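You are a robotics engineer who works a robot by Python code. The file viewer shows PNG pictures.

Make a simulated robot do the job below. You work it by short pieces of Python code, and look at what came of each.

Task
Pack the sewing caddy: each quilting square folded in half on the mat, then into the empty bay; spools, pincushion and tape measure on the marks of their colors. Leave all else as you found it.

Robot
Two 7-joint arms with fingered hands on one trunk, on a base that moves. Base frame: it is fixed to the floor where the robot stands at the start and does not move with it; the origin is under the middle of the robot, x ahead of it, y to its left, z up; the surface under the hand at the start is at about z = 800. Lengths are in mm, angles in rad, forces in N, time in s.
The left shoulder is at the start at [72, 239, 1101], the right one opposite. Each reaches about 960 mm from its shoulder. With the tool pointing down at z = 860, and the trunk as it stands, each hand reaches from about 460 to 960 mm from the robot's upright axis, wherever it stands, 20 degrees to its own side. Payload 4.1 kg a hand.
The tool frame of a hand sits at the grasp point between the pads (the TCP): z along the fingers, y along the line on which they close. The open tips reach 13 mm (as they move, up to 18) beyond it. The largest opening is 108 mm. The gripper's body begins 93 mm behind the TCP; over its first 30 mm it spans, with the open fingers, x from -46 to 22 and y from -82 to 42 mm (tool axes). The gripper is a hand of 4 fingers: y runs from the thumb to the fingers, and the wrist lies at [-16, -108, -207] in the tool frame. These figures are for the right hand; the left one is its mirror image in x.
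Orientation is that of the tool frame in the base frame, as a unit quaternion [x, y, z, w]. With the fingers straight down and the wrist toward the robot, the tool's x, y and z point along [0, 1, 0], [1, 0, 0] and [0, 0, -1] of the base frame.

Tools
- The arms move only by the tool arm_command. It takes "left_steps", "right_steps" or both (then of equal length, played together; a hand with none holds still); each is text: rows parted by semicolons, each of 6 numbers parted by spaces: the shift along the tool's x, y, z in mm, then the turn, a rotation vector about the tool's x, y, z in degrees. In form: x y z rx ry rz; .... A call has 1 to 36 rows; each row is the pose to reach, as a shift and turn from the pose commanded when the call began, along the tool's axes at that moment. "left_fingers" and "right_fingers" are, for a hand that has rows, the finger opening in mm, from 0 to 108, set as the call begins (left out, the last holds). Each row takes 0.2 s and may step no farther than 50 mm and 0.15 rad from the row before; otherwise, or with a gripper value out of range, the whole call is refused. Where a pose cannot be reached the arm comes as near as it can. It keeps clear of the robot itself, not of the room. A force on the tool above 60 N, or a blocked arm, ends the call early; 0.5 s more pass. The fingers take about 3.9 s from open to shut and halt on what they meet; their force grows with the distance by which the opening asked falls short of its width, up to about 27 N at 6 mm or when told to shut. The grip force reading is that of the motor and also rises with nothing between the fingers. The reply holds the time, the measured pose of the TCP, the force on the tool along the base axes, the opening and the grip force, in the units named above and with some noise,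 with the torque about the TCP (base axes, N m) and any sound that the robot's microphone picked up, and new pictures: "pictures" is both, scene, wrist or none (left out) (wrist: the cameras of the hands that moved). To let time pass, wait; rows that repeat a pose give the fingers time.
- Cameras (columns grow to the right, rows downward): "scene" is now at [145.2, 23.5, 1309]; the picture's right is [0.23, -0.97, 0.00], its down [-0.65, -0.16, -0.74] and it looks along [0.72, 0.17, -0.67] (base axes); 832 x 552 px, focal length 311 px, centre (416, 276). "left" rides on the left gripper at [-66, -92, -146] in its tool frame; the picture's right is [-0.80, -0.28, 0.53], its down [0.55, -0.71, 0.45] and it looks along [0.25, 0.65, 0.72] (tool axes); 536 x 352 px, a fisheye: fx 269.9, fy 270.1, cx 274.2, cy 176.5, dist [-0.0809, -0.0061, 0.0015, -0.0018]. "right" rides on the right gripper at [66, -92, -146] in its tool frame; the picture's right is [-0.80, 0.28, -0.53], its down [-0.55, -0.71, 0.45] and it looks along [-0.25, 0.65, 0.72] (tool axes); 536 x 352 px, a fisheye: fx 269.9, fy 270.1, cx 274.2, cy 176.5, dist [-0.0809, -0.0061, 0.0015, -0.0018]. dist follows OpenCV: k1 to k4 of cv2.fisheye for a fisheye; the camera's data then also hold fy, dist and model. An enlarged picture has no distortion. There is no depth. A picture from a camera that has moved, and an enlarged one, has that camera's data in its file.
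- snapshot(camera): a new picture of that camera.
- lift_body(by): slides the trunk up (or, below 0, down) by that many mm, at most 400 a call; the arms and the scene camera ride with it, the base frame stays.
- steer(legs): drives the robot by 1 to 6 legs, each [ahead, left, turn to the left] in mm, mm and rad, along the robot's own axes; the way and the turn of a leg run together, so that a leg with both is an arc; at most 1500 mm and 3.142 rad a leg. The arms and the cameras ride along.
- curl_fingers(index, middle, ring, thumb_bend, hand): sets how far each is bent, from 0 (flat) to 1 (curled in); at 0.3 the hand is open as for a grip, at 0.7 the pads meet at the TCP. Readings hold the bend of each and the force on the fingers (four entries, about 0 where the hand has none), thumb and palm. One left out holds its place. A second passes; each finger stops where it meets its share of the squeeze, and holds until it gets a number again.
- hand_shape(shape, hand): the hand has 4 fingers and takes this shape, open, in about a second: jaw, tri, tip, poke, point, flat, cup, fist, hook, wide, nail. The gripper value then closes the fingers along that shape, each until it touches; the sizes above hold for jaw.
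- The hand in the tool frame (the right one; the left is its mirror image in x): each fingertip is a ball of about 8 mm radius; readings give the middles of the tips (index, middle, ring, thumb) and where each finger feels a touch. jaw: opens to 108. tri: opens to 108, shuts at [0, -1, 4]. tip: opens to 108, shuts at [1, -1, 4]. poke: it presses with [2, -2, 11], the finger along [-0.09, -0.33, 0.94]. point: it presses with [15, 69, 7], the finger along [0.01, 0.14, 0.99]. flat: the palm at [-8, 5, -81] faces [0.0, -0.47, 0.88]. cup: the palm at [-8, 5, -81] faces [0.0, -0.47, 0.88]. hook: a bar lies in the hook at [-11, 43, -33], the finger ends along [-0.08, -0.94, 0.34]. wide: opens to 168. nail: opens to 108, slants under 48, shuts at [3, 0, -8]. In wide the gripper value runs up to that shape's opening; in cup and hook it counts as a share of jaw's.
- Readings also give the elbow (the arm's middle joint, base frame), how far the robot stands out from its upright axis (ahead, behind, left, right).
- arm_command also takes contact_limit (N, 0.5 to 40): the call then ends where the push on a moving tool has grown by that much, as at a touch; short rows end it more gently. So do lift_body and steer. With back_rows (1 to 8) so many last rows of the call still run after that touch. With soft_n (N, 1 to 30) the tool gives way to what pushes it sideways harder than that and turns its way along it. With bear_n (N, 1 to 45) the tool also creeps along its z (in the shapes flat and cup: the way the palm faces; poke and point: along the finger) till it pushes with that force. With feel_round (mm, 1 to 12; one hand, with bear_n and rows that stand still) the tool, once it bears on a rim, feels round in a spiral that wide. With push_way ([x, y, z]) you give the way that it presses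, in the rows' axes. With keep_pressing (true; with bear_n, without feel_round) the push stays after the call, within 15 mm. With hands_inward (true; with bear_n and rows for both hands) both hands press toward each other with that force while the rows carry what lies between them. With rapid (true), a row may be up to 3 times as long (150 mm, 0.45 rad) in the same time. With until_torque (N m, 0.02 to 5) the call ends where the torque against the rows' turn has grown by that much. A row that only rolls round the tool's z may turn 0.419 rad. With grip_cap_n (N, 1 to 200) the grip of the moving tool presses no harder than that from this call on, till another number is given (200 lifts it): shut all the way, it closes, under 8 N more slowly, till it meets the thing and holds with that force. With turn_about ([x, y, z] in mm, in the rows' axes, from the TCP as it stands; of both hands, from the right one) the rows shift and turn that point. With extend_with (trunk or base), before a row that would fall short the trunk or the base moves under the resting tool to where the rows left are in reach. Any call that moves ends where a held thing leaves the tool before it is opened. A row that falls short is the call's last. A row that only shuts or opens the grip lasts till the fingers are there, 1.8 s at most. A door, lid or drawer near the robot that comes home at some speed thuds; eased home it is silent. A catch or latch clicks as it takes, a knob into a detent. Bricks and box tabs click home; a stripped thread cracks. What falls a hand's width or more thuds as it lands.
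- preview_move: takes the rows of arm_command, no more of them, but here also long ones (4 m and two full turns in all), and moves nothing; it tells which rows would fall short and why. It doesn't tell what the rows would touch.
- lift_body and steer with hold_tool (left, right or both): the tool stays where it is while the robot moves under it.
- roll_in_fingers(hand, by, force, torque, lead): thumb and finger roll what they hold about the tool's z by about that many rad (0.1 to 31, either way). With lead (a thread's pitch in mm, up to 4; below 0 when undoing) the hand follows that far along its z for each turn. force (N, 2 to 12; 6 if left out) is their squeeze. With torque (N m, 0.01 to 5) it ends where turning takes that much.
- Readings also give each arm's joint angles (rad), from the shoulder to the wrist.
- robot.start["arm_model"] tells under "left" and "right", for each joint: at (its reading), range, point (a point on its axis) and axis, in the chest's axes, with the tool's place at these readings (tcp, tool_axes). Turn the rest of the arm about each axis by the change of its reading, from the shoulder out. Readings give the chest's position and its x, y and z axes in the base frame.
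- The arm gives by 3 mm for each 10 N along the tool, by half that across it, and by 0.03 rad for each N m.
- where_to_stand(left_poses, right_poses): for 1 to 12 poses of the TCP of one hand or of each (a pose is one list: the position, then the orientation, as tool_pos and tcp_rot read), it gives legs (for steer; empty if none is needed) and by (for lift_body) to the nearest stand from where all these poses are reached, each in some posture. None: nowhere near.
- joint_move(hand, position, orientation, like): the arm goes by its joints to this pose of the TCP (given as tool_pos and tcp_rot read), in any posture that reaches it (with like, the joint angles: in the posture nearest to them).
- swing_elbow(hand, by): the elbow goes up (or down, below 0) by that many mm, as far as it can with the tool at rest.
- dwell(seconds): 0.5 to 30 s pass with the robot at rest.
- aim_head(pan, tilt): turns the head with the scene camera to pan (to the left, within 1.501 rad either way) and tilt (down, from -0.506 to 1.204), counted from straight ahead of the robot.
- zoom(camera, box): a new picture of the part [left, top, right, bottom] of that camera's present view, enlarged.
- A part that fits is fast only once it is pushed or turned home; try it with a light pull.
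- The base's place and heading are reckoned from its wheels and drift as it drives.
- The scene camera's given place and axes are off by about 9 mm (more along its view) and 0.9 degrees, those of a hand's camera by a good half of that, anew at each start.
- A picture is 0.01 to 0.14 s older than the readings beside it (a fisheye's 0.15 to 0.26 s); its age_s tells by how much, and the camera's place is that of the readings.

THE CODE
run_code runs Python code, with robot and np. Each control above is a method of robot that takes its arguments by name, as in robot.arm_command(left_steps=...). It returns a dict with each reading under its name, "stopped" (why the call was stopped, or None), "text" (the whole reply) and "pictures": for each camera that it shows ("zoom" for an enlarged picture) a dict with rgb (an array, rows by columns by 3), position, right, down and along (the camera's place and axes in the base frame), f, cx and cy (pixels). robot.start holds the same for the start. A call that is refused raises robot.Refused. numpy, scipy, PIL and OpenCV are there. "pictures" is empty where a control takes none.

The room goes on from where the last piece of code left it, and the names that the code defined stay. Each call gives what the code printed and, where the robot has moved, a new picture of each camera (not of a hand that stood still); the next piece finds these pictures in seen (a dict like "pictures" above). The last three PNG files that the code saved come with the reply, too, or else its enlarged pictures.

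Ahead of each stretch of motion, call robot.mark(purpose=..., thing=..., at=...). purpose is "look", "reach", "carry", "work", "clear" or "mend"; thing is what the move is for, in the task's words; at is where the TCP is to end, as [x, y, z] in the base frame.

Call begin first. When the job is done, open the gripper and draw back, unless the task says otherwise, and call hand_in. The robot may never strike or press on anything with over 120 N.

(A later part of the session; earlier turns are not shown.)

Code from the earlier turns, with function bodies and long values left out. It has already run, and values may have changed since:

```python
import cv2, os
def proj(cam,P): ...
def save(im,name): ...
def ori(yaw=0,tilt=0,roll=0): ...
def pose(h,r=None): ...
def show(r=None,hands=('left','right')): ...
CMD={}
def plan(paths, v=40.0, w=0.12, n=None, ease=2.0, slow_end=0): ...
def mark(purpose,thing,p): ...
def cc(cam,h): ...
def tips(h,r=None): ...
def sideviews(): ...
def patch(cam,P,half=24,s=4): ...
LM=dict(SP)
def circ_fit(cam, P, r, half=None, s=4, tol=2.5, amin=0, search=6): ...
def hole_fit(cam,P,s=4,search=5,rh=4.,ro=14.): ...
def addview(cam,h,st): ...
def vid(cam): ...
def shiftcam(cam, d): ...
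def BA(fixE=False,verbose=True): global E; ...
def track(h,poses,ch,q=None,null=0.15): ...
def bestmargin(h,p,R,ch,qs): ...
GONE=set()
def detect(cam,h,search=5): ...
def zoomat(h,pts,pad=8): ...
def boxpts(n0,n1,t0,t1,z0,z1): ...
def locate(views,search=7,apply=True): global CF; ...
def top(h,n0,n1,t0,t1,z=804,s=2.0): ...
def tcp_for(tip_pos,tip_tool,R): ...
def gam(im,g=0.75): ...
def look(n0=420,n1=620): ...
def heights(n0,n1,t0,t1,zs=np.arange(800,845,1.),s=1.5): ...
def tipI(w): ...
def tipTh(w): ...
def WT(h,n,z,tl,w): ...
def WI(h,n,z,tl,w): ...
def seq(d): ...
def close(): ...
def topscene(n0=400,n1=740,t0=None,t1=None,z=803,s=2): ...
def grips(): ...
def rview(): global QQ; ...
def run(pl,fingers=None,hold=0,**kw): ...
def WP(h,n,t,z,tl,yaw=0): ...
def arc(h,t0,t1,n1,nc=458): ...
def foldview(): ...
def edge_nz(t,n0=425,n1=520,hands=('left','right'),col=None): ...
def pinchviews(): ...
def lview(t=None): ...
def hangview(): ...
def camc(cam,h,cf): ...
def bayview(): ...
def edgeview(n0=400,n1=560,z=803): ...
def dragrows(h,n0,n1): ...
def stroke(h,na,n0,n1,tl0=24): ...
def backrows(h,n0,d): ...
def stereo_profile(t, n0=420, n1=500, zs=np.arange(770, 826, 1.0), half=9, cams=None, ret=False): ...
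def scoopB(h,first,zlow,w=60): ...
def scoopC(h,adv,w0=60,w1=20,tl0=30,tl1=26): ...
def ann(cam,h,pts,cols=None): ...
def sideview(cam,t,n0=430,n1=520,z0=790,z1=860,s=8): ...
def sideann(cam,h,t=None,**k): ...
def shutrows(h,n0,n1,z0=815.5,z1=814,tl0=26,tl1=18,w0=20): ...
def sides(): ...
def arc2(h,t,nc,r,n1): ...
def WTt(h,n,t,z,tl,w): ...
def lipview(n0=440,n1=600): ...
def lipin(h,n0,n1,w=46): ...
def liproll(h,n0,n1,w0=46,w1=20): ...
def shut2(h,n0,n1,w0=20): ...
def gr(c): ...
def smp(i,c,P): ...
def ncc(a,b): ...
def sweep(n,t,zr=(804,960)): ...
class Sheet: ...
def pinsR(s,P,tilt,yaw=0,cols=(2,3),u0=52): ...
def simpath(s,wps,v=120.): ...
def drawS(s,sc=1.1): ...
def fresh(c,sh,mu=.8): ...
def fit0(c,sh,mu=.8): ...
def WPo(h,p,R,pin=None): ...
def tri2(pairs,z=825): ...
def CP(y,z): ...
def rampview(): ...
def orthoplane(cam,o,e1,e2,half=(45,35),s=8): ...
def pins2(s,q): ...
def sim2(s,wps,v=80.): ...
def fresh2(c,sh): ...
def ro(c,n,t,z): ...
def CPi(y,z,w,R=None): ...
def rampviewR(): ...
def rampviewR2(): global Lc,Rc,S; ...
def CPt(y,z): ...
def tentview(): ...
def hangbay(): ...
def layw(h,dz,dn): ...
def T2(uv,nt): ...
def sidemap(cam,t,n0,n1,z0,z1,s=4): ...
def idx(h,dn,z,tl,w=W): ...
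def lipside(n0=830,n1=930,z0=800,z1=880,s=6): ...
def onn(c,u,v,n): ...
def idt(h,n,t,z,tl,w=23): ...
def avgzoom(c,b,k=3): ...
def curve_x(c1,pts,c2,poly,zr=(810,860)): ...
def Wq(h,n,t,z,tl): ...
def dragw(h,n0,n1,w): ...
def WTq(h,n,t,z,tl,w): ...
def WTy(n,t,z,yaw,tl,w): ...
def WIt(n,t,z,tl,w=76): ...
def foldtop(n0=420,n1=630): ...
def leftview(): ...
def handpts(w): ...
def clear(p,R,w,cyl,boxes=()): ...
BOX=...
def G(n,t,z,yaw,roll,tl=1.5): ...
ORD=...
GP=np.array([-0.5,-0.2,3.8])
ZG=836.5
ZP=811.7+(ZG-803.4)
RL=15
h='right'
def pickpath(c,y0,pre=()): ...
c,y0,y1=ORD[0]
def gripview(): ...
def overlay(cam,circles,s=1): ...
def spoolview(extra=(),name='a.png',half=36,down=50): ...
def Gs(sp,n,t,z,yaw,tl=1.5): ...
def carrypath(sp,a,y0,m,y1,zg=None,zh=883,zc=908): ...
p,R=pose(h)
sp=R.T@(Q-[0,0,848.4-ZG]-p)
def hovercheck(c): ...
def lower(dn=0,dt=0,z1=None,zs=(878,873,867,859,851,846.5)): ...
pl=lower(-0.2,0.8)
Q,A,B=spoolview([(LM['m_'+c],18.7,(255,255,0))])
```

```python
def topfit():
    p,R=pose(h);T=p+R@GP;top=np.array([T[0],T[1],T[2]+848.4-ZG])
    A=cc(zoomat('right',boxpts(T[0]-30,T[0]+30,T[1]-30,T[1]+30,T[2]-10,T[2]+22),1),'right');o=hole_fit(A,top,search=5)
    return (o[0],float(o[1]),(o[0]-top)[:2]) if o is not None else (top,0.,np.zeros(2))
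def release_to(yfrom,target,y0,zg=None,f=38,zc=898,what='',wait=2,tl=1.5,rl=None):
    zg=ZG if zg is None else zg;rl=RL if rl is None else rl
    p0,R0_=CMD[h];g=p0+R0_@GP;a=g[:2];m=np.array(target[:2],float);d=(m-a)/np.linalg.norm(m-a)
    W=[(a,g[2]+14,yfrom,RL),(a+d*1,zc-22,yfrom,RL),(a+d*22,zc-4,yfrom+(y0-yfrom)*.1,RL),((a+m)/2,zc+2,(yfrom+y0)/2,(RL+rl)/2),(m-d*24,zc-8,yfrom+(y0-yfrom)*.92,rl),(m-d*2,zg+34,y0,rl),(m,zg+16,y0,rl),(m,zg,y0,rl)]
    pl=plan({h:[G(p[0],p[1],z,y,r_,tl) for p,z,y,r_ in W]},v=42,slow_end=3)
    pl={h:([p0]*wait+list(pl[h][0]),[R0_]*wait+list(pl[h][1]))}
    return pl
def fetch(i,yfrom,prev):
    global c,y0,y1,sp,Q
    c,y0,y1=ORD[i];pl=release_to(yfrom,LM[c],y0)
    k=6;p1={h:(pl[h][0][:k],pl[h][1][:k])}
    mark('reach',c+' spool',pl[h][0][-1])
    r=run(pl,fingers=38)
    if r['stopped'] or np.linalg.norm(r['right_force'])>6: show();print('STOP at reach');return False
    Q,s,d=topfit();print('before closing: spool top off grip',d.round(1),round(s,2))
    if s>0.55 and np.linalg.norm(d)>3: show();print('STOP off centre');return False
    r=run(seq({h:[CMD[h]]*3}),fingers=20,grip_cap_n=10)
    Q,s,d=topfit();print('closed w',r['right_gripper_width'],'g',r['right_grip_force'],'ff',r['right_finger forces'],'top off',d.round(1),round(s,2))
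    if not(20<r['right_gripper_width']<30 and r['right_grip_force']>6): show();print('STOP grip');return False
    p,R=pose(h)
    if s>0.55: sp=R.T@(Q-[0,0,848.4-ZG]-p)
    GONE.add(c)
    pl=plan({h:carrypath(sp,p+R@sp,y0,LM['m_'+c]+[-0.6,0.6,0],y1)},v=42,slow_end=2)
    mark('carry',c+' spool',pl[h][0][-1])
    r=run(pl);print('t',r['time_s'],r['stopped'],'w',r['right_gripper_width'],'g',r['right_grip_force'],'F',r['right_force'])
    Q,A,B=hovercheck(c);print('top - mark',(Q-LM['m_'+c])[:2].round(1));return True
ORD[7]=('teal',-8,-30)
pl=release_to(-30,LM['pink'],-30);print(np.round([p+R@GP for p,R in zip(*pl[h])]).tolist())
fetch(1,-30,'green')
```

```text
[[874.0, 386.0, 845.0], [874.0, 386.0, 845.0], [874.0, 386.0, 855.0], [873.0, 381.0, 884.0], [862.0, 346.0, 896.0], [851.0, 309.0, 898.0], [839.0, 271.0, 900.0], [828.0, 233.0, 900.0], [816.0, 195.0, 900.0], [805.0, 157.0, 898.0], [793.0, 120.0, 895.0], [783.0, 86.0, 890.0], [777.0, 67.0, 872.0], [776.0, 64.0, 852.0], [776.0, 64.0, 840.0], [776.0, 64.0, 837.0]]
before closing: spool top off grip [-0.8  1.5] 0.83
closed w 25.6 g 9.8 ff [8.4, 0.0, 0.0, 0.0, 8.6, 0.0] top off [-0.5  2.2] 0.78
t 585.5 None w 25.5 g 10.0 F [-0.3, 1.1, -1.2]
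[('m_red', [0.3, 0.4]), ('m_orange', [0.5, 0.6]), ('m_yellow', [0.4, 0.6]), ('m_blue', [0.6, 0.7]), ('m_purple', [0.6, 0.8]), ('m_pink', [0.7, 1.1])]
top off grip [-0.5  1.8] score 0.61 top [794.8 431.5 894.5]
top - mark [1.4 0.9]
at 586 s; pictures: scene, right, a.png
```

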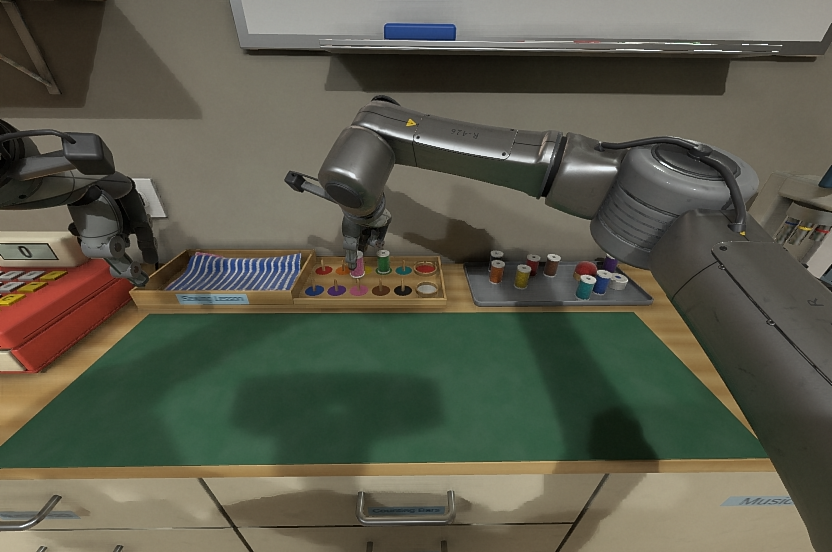

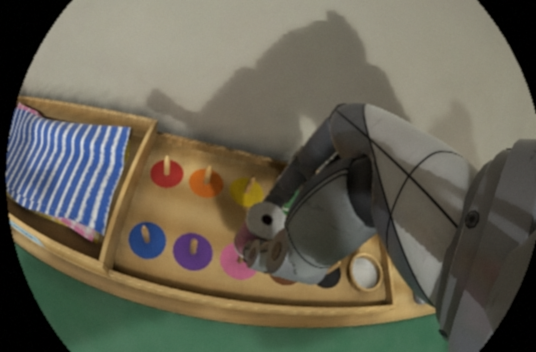

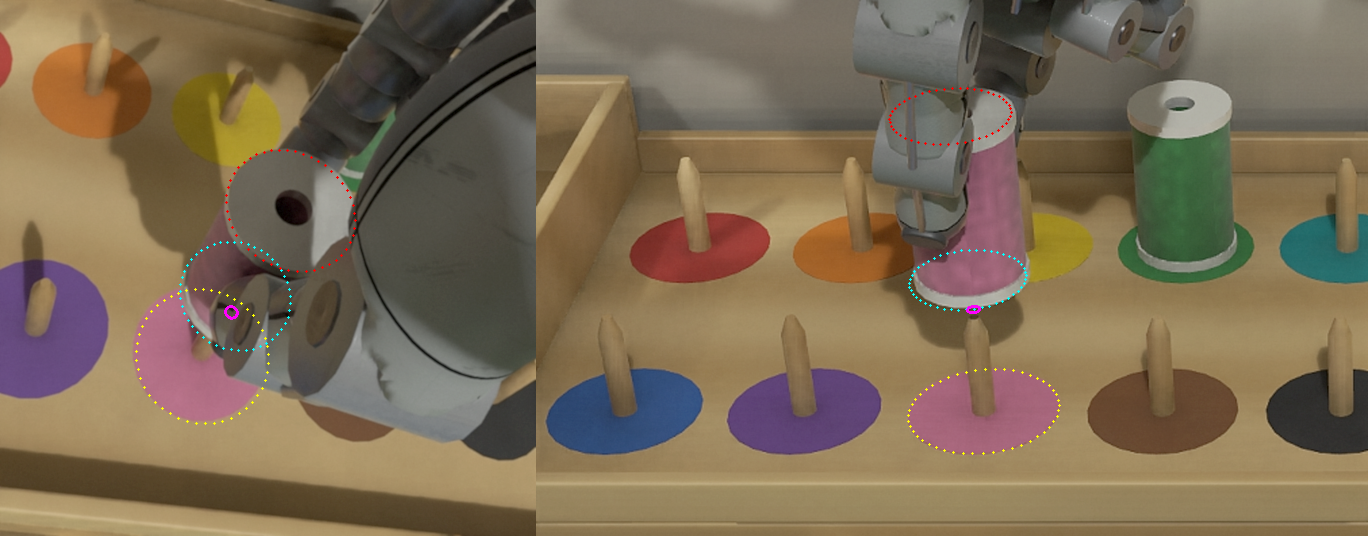

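```python
def place(dn,dt):
    _,s0,d0=topfit()
    pl=lower(dn,dt);mark('carry',c+' spool',pl[h][0][-1]);r=run(pl)
    _,s1,d1=topfit();p,R=pose(h)
    print('placed',c,r['stopped'],'F',r['right_force'],'grip z',(p+R@sp)[2].round(1),'shift in hand',(d1-d0).round(1),round(s0,2),round(s1,2))
    ok=not r['stopped'] and np.linalg.norm(r['right_force'])<4.5 and np.linalg.norm(d1-d0)<1.6
    if not ok: print('STOP');spoolview([(LM['m_'+c],18.7,(255,255,0))])
    return ok
if place(-0.7,0.3): fetch(2,y1,c)
```

```text
placed pink None F [-0.3, 1.8, -1.0] grip z 844.8 shift in hand [0.5 0. ] 0.61 0.66
before closing: spool top off grip [-1.8  1.5] 0.8
closed w 23.8 g 9.6 ff [8.9, 0.0, 0.0, 0.1, 8.9, 0.0] top off [-1.2  1. ] 0.78
t 597.7 None w 23.0 g 9.8 F [-0.4, 0.6, -0.8]
[('m_red', [1.1, 0.1]), ('m_orange', [1.3, 0.2]), ('m_blue', [1.1, 0.5]), ('m_purple', [1.0, 0.4]), ('m_brown', [0.9, 0.4]), ('m_black', [0.9, 0.4])]
top off grip [-0.8  1.2] score 0.77 top [874.7 431.5 894.1]
top - mark [1.1 0.1]
at 598 s; pictures: scene, right, a.png
```

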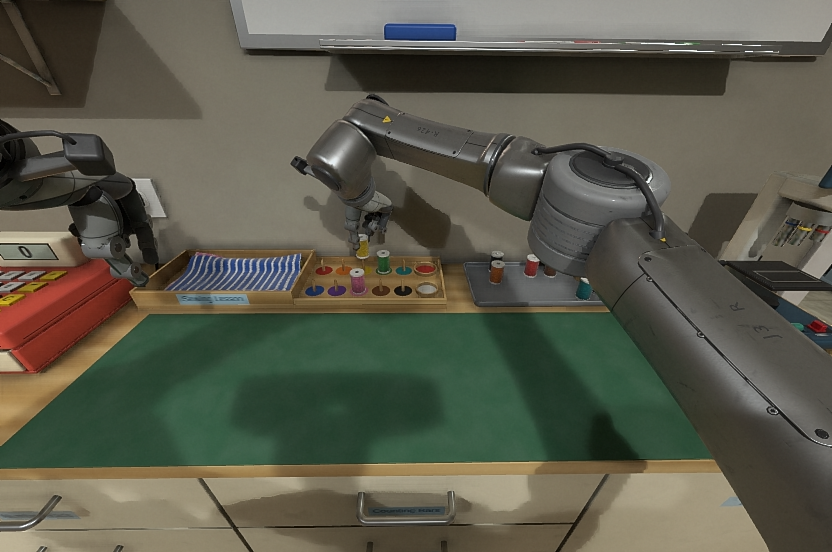

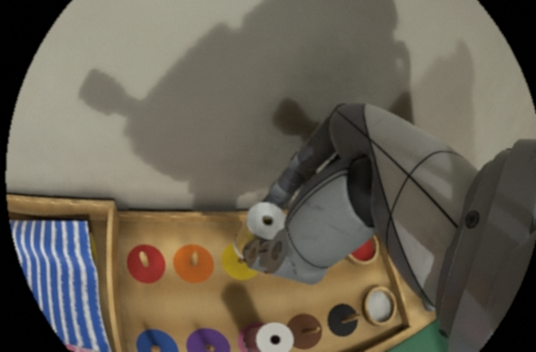

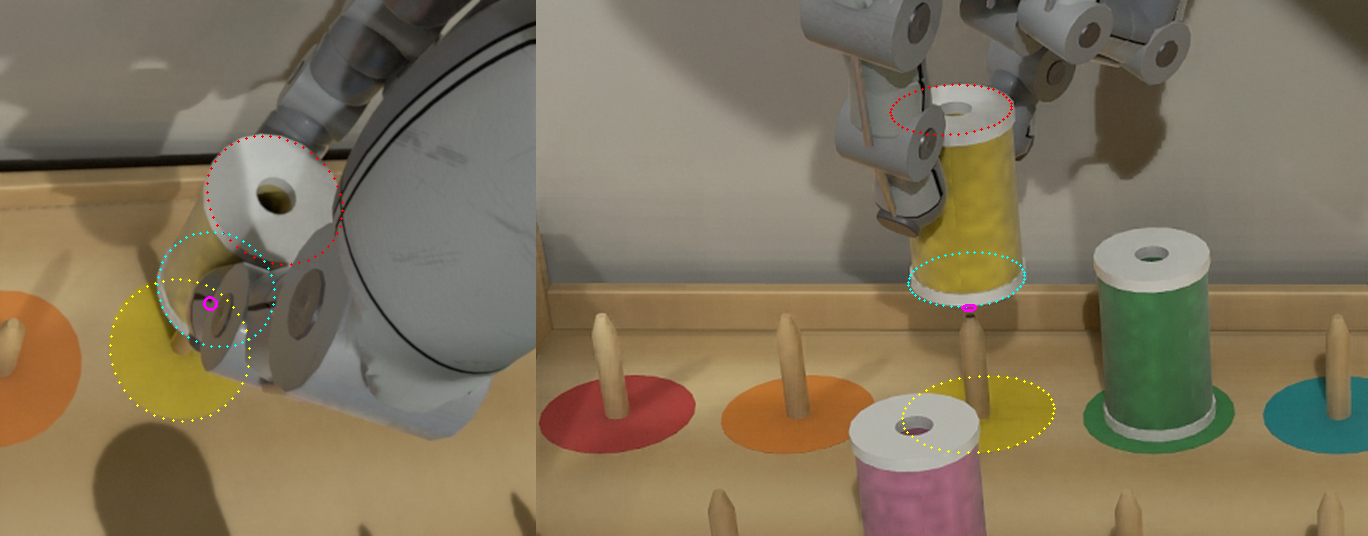

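```python
if place(0,0.1): fetch(3,y1,c)
```

```text
placed yellow None F [0.1, 0.2, -1.2] grip z 844.7 shift in hand [0.2 0. ] 0.77 0.78
before closing: spool top off grip [-1.8  3.2] 0.64
t 603.7 stopped None base [100.2 320. ] -0.008 chest z 938.4
left [586.9 635.4 990.1] [17.9 10.1 -0.2] F [-1.3  0.1 -2.3] w 23.6 g 0.0 ff [0.0, 0.0, 0.0, 0.1, 0.0, 0.1] elbow [ 275.3  890.9 1134. ]
    tips [[0.0, 19.0, 4.0], [8.8, -4.0, -50.6], [27.3, -7.4, -60.2], [0.8, -20.3, 3.1]] q [2.15, 1.695, -1.494, 2.187, -1.676, 1.508, -1.913]
right [845.1 138.3 840.5] [-57.8   1.5  15.3] F [0.5 0.8 0. ] w 38.8 g 0.1 ff [0.0, 0.1, 0.0, 0.0, 0.1, 0.0] elbow [ 526.2  -71.3 1065. ]
    tips [[0.9, 27.1, 3.8], [-9.8, -5.5, -50.8], [-26.7, -8.0, -60.2], [-2.0, -26.8, 2.7]] q [1.707, 0.883, -1.414, 1.428, -2.014, 1.578, -1.169]
STOP off centre
at 604 s; pictures: scene, right, 1548_zoom.png, 1551_zoom.png, 1554_zoom.png
```

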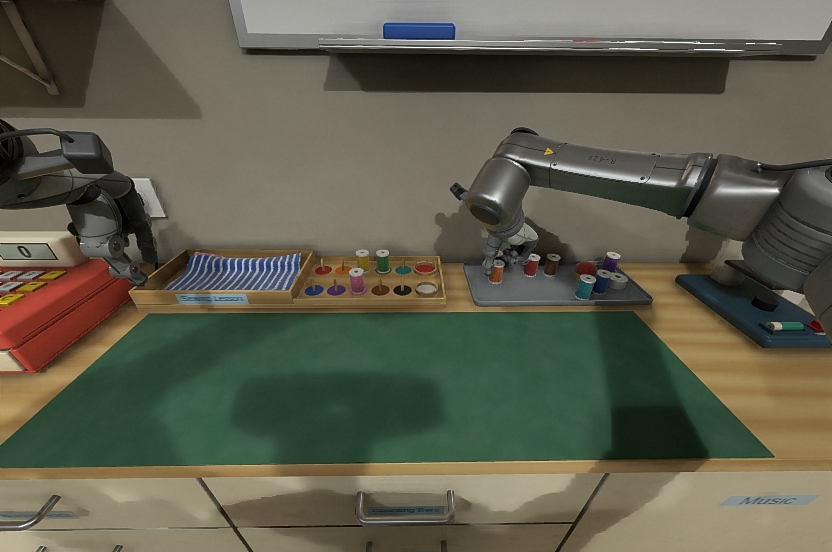

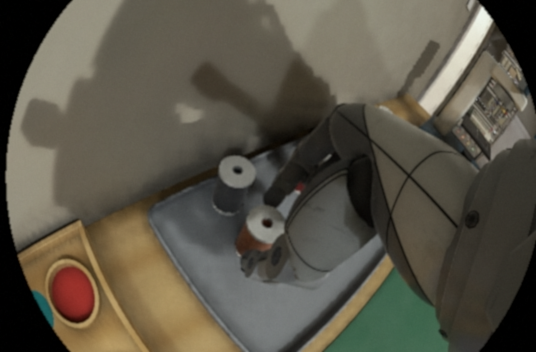

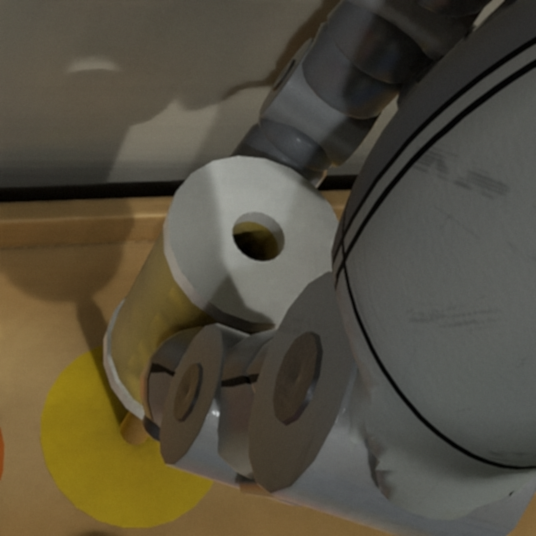

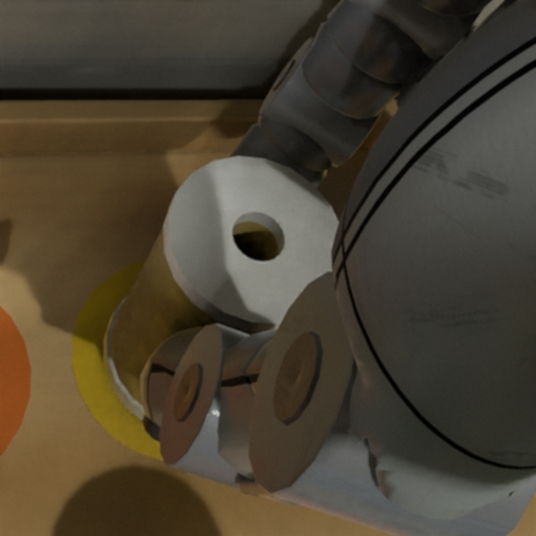

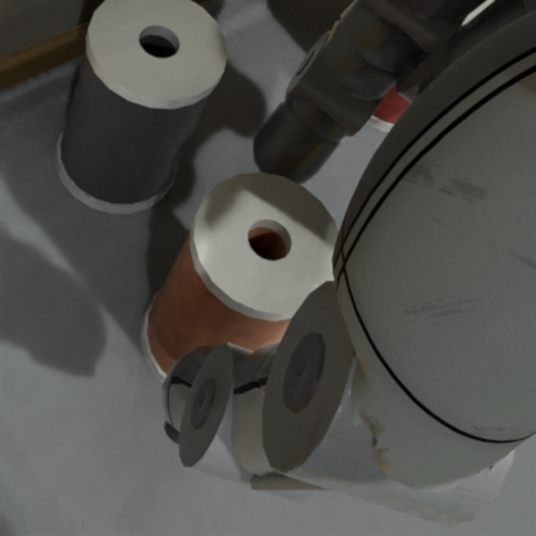

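```python
Q,A,B=spoolview([(LM['black'],14,(0,255,0))])
o=hole_fit(A,LM['black'],search=6);print(o and (o[0]-LM['black'],o[1]))
print(Q-LM['orange'], pose(h)[0]-CMD[h][0])
print(tips(h))
```

```text
top off grip [-1.8  3.2] score 0.63 top [843.8 141.9 848.6]
None
[-0.7  2.7  0.2] [ 1.1 -0.5  0.2]
[[861.2 116.3 837.8]
 [822.2 131.8 886.8]
 [804.9 124.  891.3]
 [829.9 160.3 836.7]]
at 604 s; pictures: a.png
```

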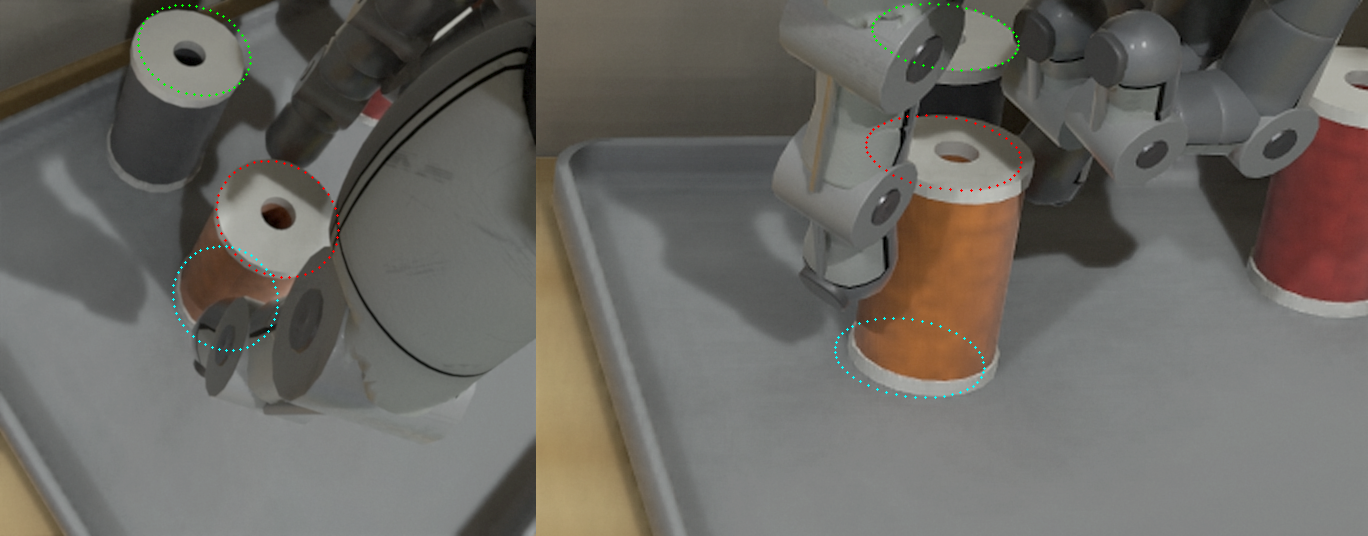

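```python
def grab(d):
    global sp,Q
    p0,R0_=CMD[h];dd=np.array([d[0],d[1],0.])
    r=run(seq({h:[(p0+dd,R0_)]*3}),fingers=20,grip_cap_n=10)
    Q,s,d=topfit();print('closed w',r['right_gripper_width'],'g',r['right_grip_force'],'ff',r['right_finger forces'],'top off',d.round(1),round(s,2))
    if not(20<r['right_gripper_width']<30 and r['right_grip_force']>6): show();print('STOP grip');return False
    p,R=pose(h)
    if s>0.55: sp=R.T@(Q-[0,0,848.4-ZG]-p)
    GONE.add(c)
    pl=plan({h:carrypath(sp,p+R@sp,y0,LM['m_'+c]+[-0.6,0.6,0],y1)},v=42,slow_end=2)
    mark('carry',c+' spool',pl[h][0][-1])
    r=run(pl);print('t',r['time_s'],r['stopped'],'w',r['right_gripper_width'],'g',r['right_grip_force'],'F',r['right_force'])
    Q,A,B=hovercheck(c);print('top - mark',(Q-LM['m_'+c])[:2].round(1));return True
def fetch(i,yfrom,prev,off=(-0.9,1.2,0)):
    global c,y0,y1,sp,Q
    c,y0,y1=ORD[i];pl=release_to(yfrom,LM[c]+np.array(off),y0)
    mark('reach',c+' spool',pl[h][0][-1])
    r=run(pl,fingers=38)
    if r['stopped'] or np.linalg.norm(r['right_force'])>6: show();print('STOP at reach');return False
    Q,s,d=topfit();print('before closing: spool top off grip',d.round(1),round(s,2))
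    if s>0.55 and np.linalg.norm(d)>4.5: show();print('STOP off centre');return False
    return grab(d*0.8 if s>0.55 and np.linalg.norm(d)>1.5 else np.zeros(2))
# refresh the black spool's place from this close view
cam=cc(zoomat('right',boxpts(865,915,105,160,820,860),1),'right')
o=hole_fit(cam,LM['black'],search=6);print('black',o and ((o[0]-LM['black']).round(1),o[1]))
grab((-1.4,2.6))
```

```text
black (array([-1. ,  2.5,  0. ]), np.float32(0.9257513))
closed w 26.8 g 10.0 ff [2.6, 0.0, 0.1, 0.1, 2.8, 0.0] top off [-0.2  1.5] 0.5
t 607.9 None w 24.9 g 10.3 F [1.5, 0.3, -0.6]
[('m_red', [0.6, 1.5]), ('m_orange', [0.7, 1.6]), ('m_blue', [0.7, 1.8]), ('m_purple', [0.6, 1.8]), ('m_pink', [0.7, 2.0]), ('m_brown', [0.5, 1.9])]
top off grip [-0.8  1.2] score 0.78 top [874.1 476.7 894.7]
top - mark [1.1 0.4]
at 608 s; pictures: scene, right, a.png
```

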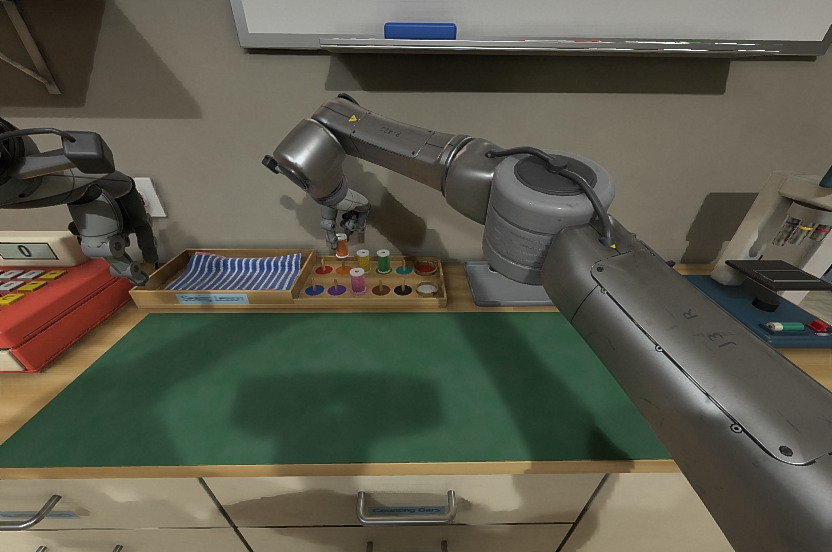

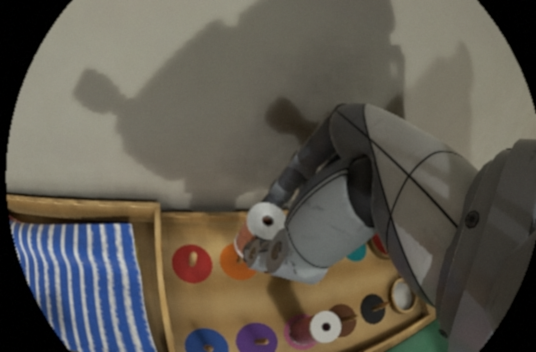

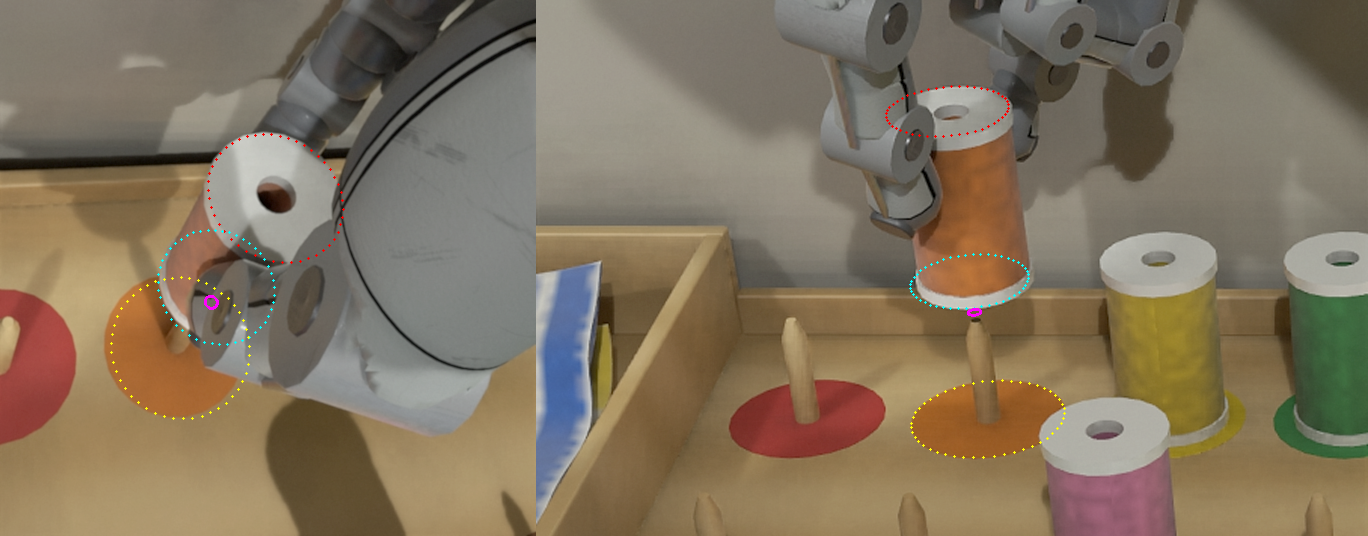

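```python
if place(-0.4,1.1): fetch(4,y1,c,off=(-1.8,2.8,0))
```

```text
placed orange None F [0.5, 0.2, 0.1] grip z 844.5 shift in hand [ 0.2 -0.2] 0.78 0.78
before closing: spool top off grip [1.2 0. ] 0.59
closed w 24.7 g 10.1 ff [8.5, 0.1, 0.0, 0.0, 8.7, 0.1] top off [0.5 0.8] 0.57
t 618.6 None w 24.9 g 9.7 F [0.9, 1.8, -0.3]
[('m_yellow', [0.7, 0.9]), ('m_green', [0.9, 0.9]), ('m_teal', [0.7, 0.9]), ('m_pink', [0.9, 1.3]), ('m_brown', [0.7, 1.2]), ('m_black', [0.6, 1.2])]
top off grip [-0.2  1.5] score 0.74 top [793.9 341.3 894.8]
top - mark [-0.1  0.6]
at 619 s; pictures: scene, right, a.png
```

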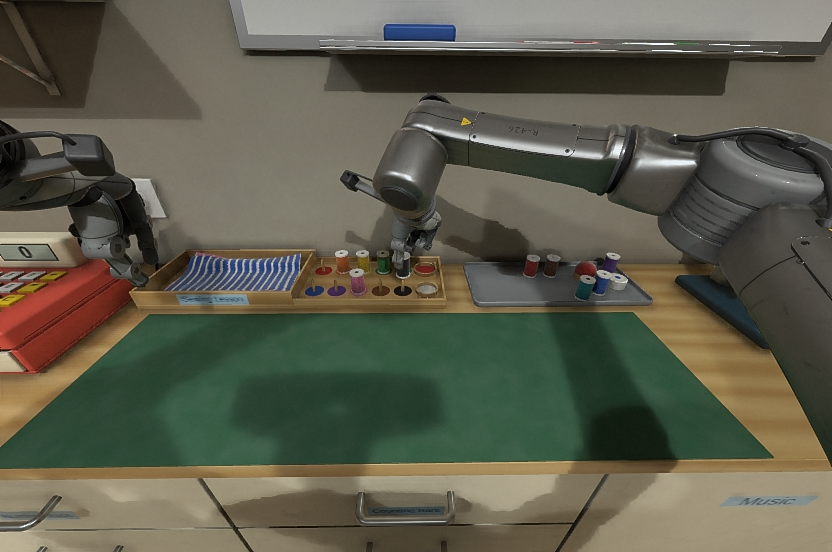

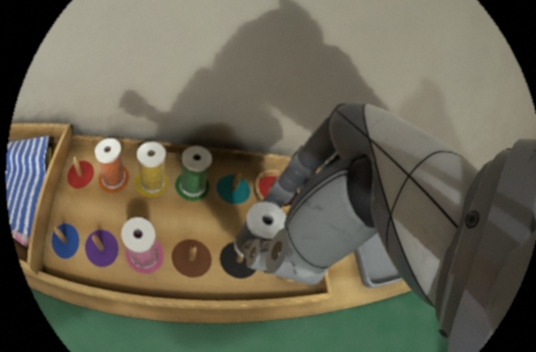

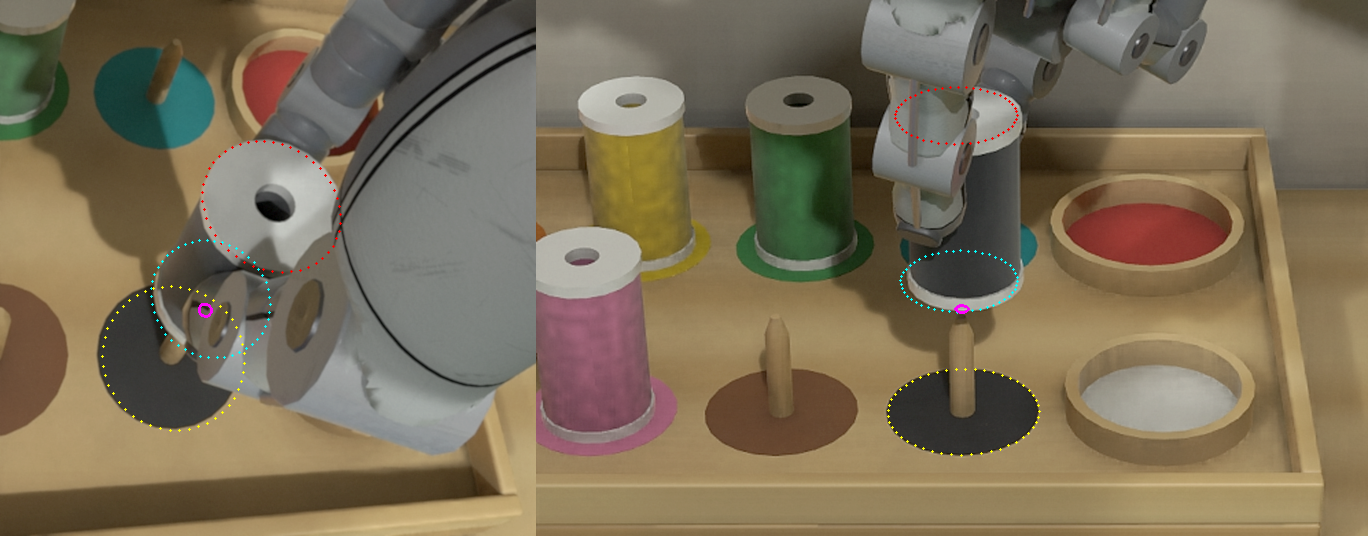

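```python
if place(0.7,0.8): fetch(5,y1,c,off=(-0.9,1.8,0))
```

```text
placed black None F [0.0, 1.6, 0.2] grip z 845.1 shift in hand [-0.2  0.2] 0.74 0.54
before closing: spool top off grip [0.  0.8] 0.76
closed w 24.3 g 10.2 ff [9.1, 0.1, 0.0, 0.1, 8.6, 0.0] top off [-2.  1.] 0.66
t 631.2 None w 24.5 g 10.3 F [0.1, 0.4, -1.4]
[('m_orange', [0.9, -0.2]), ('m_green', [0.7, -0.3]), ('m_purple', [0.7, 0.0]), ('m_pink', [0.7, 0.1])]
top off grip [0. 0.] score 0.52 top [796.7 385.8 894.6]
top - mark [2.9 0.1]
at 631 s; pictures: scene, right, a.png
```

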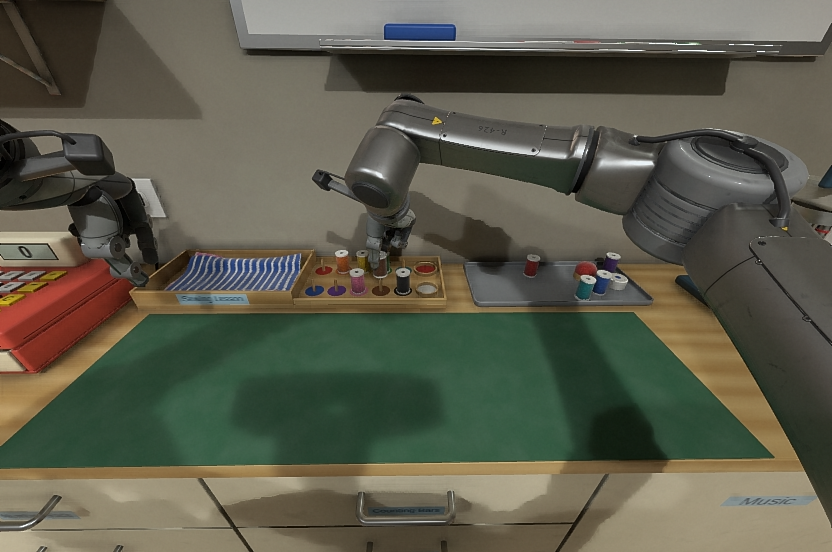

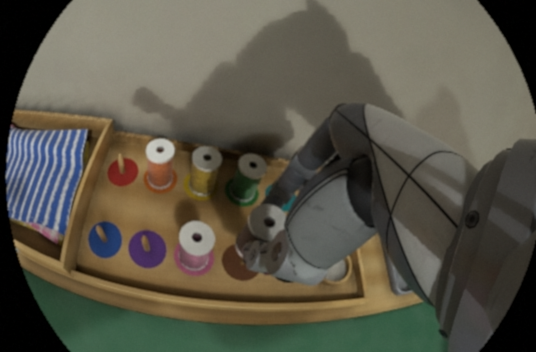

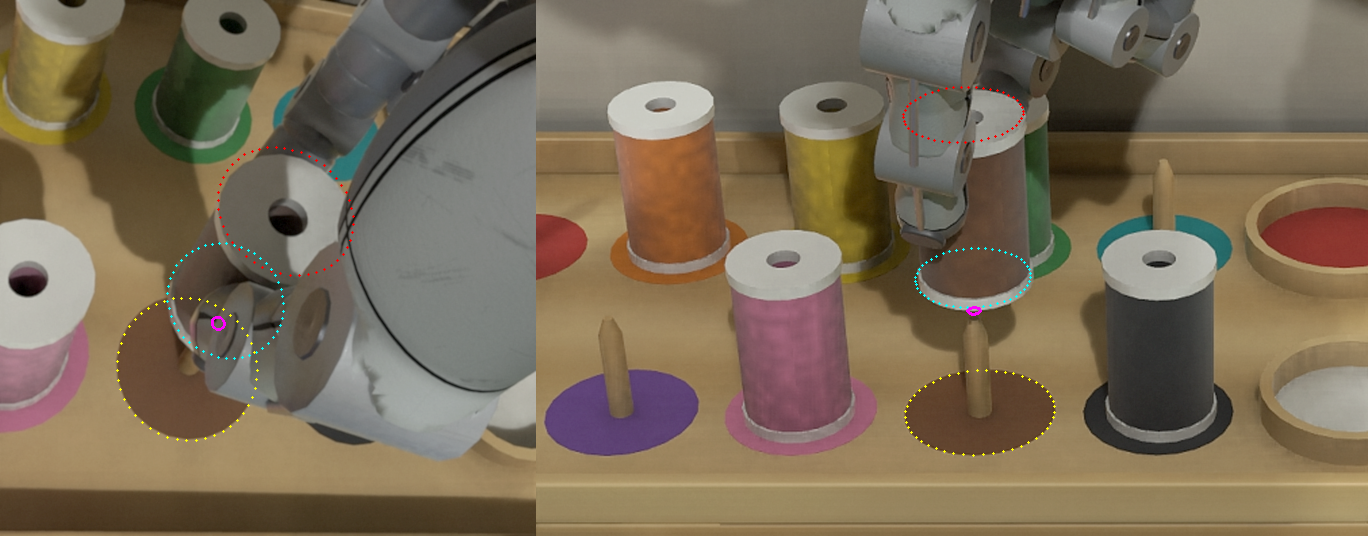

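```python
p,R=pose(h);T=p+R@GP;top=np.array([T[0],T[1],T[2]+848.4-ZG])
A=cc(zoomat('right',boxpts(T[0]-22,T[0]+22,T[1]-22,T[1]+22,T[2]-10,T[2]+16),1),'right')
o=hole_fit(A,top,search=6);print(o and ((o[0]-top).round(1),o[1]))
q=top+[-1.2,0.3,0]
save(np.hstack([overlay(A,[(top,14,(255,0,0)),(top,4.1,(255,0,0)),(top-[0,0,45],14,(0,255,255))]),overlay(A,[(q,14,(255,0,0)),(q,4.1,(255,0,0)),(q-[0,0,45],14,(0,255,255))])]),'a.png')
```

```text
(array([-2.2,  0.5,  0. ]), np.float32(0.52785915))
at 631 s; pictures: a.png
```

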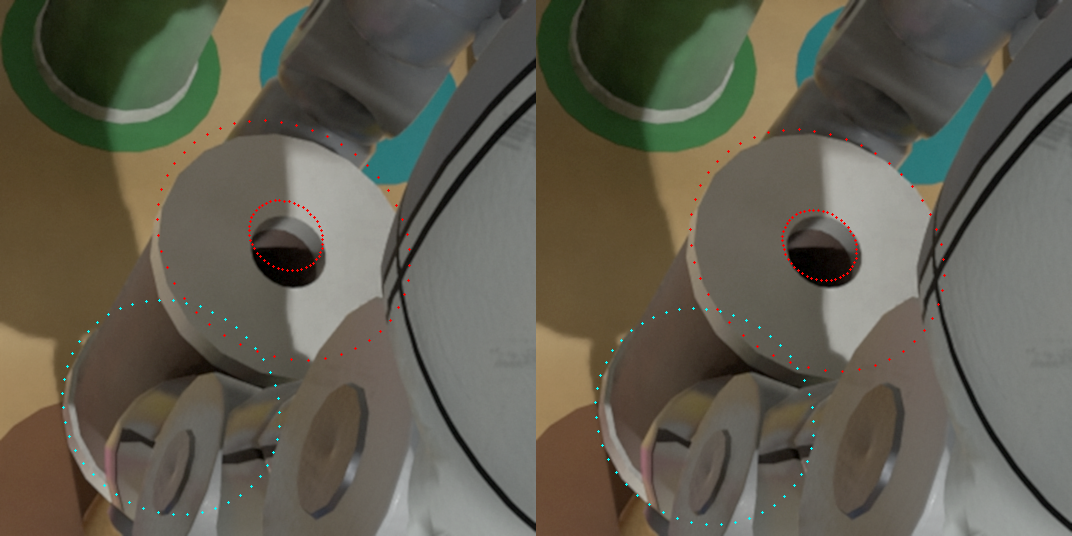

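```python
if place(-0.3,0.0): fetch(6,y1,c,off=(-0.9,2.2,0))
```

```text
placed brown None F [0.0, 1.1, 0.0] grip z 845.0 shift in hand [ 1.2 -0.5] 0.52 0.49
before closing: spool top off grip [-0.2  0. ] 0.77
closed w 22.4 g 10.3 ff [8.9, 0.0, 0.0, 0.0, 8.9, 0.0] top off [-1.8  1.2] 0.69
t 643.2 None w 22.4 g 9.6 F [0.9, 0.0, -1.0]
[('m_pink', [0.7, 1.2])]
top off grip [-2.2  0.8] score 0.66 top [874.  522.9 894.8]
top - mark [1.  1.5]
at 643 s; pictures: scene, right, a.png
```

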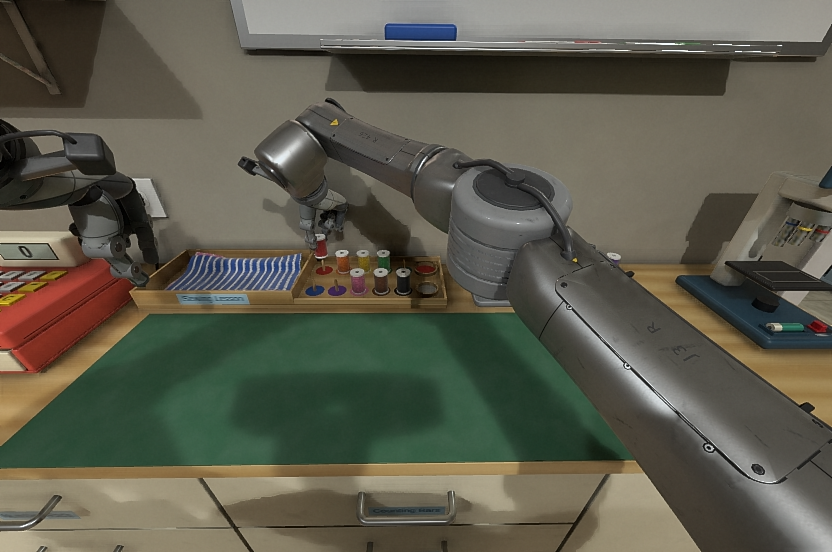

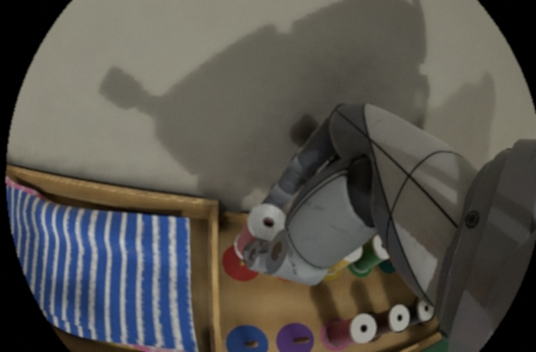

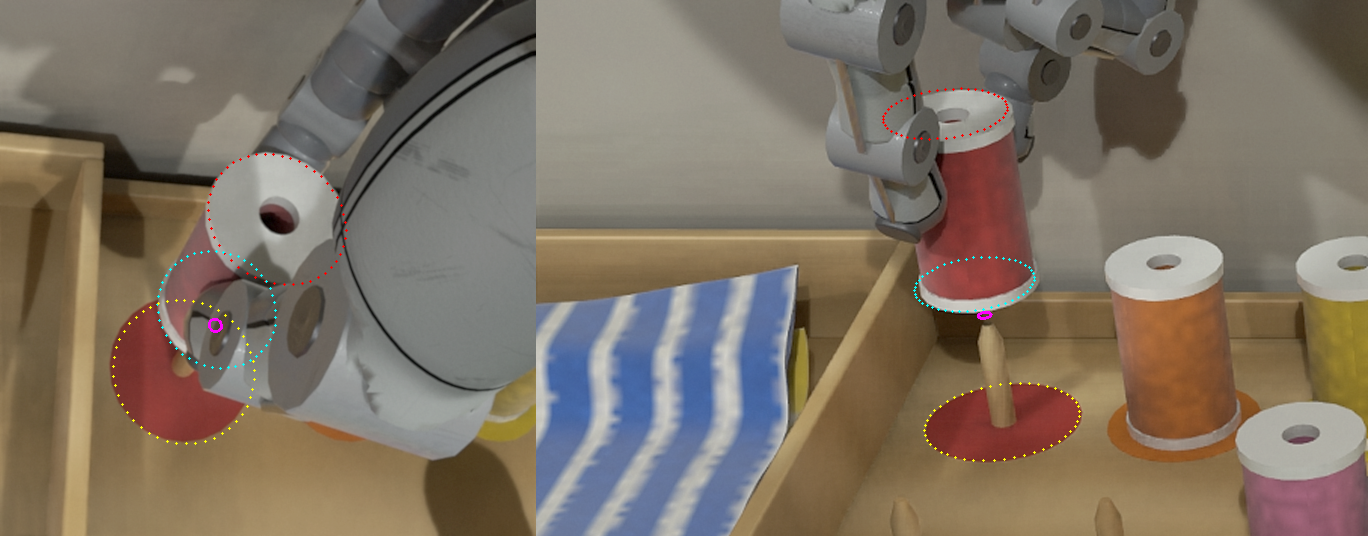

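```python
if place(-0.3,-0.5): fetch(7,y1,c,off=(-0.9,1.5,0))
```

```text
placed red None F [0.2, 0.9, -1.0] grip z 844.7 shift in hand [0.2 0.2] 0.66 0.67
before closing: spool top off grip [ 0.2 -0.2] 0.69
closed w 24.3 g 10.3 ff [8.7, 0.1, 0.0, 0.1, 8.7, 0.0] top off [-0.5 -0.5] 0.67
t 657.0 None w 23.8 g 10.3 F [-0.8, 0.5, -0.6]
[('m_yellow', [0.7, 1.0]), ('m_green', [0.9, 1.1]), ('m_black', [0.8, 1.3])]
top off grip [-1.  -0.5] score 0.66 top [874.6 342.  894.5]
top - mark [0.6 0.6]
at 657 s; pictures: scene, right, a.png
```

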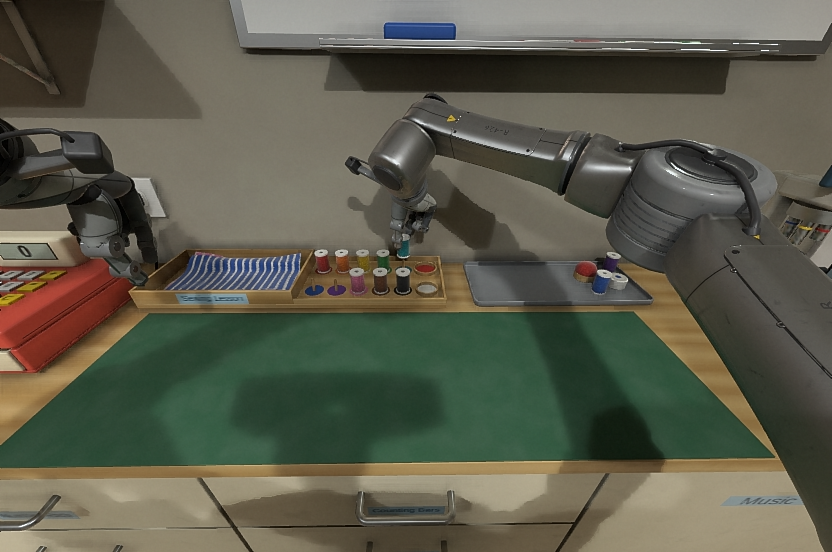

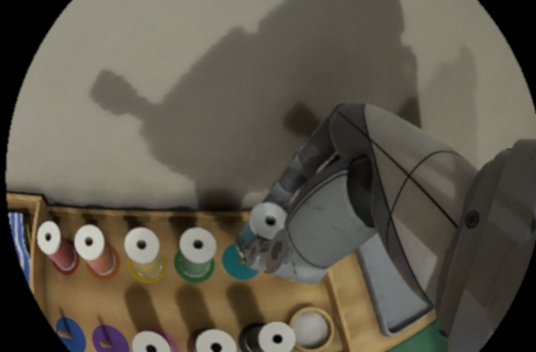

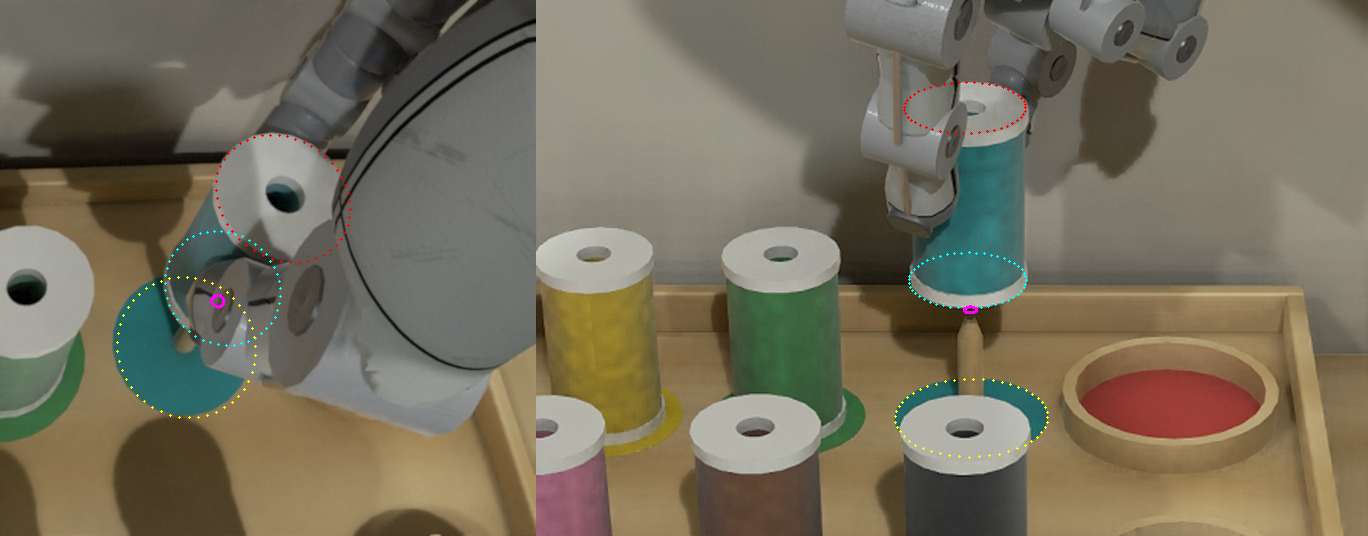

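```python
Bt=cc(zoomat('scene',boxpts(790,900,-150,-25,803,850),1),'scene')
Bc=cc(zoomat('scene',boxpts(765,905,260,325,811,825),1),'scene')
save(Bt['rgb'],'a.png');save(Bc['rgb'],'b.png')
print(BOX)
print({k:v.round(1).tolist() for k,v in LM.items()})
```

```text
[('baywall', (743, 545, 800), (919, 551, 841)), ('farwall', (913, 256, 800), (919, 545, 822)), ('nearwall', (743, 256, 800), (749, 545, 822)), ('rightwall', (743, 256, 800), (919, 262, 822))]
{'black': [890.2, 130.9, 848.4], 'orange': [844.4, 139.2, 848.4], 'green': [776.1, 134.8, 848.4], 'yellow': [825.6, 89.2, 848.4], 'pink': [776.5, 64.4, 848.5], 'red': [872.8, 53.6, 848.4], 'brown': [873.8, 8.1, 848.4], 'teal': [784.6, -25.8, 848.5], 'blue': [804.2, -68.4, 848.5], 'purple': [883.5, -130.1, 848.4], 'tape': [827.8, -116.9, 825.4], 'm_red': [873.0, 521.4, 811.7], 'm_orange': [873.0, 476.3, 811.7], 'm_yellow': [873.6, 431.4, 811.7], 'm_green': [873.7, 386.4, 811.7], 'm_teal': [874.0, 341.4, 811.7], 'm_blue': [793.0, 520.7, 811.7], 'm_purple': [793.2, 475.7, 811.7], 'm_pink': [793.4, 430.6, 811.7], 'm_brown': [793.8, 385.7, 811.7], 'm_black': [794.1, 340.7, 811.7], 'matFR': [734.7, -105.6, 801.7], 'matNR': [461.8, -108.7, 801.7]}
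at 657 s; pictures: a.png, b.png
```

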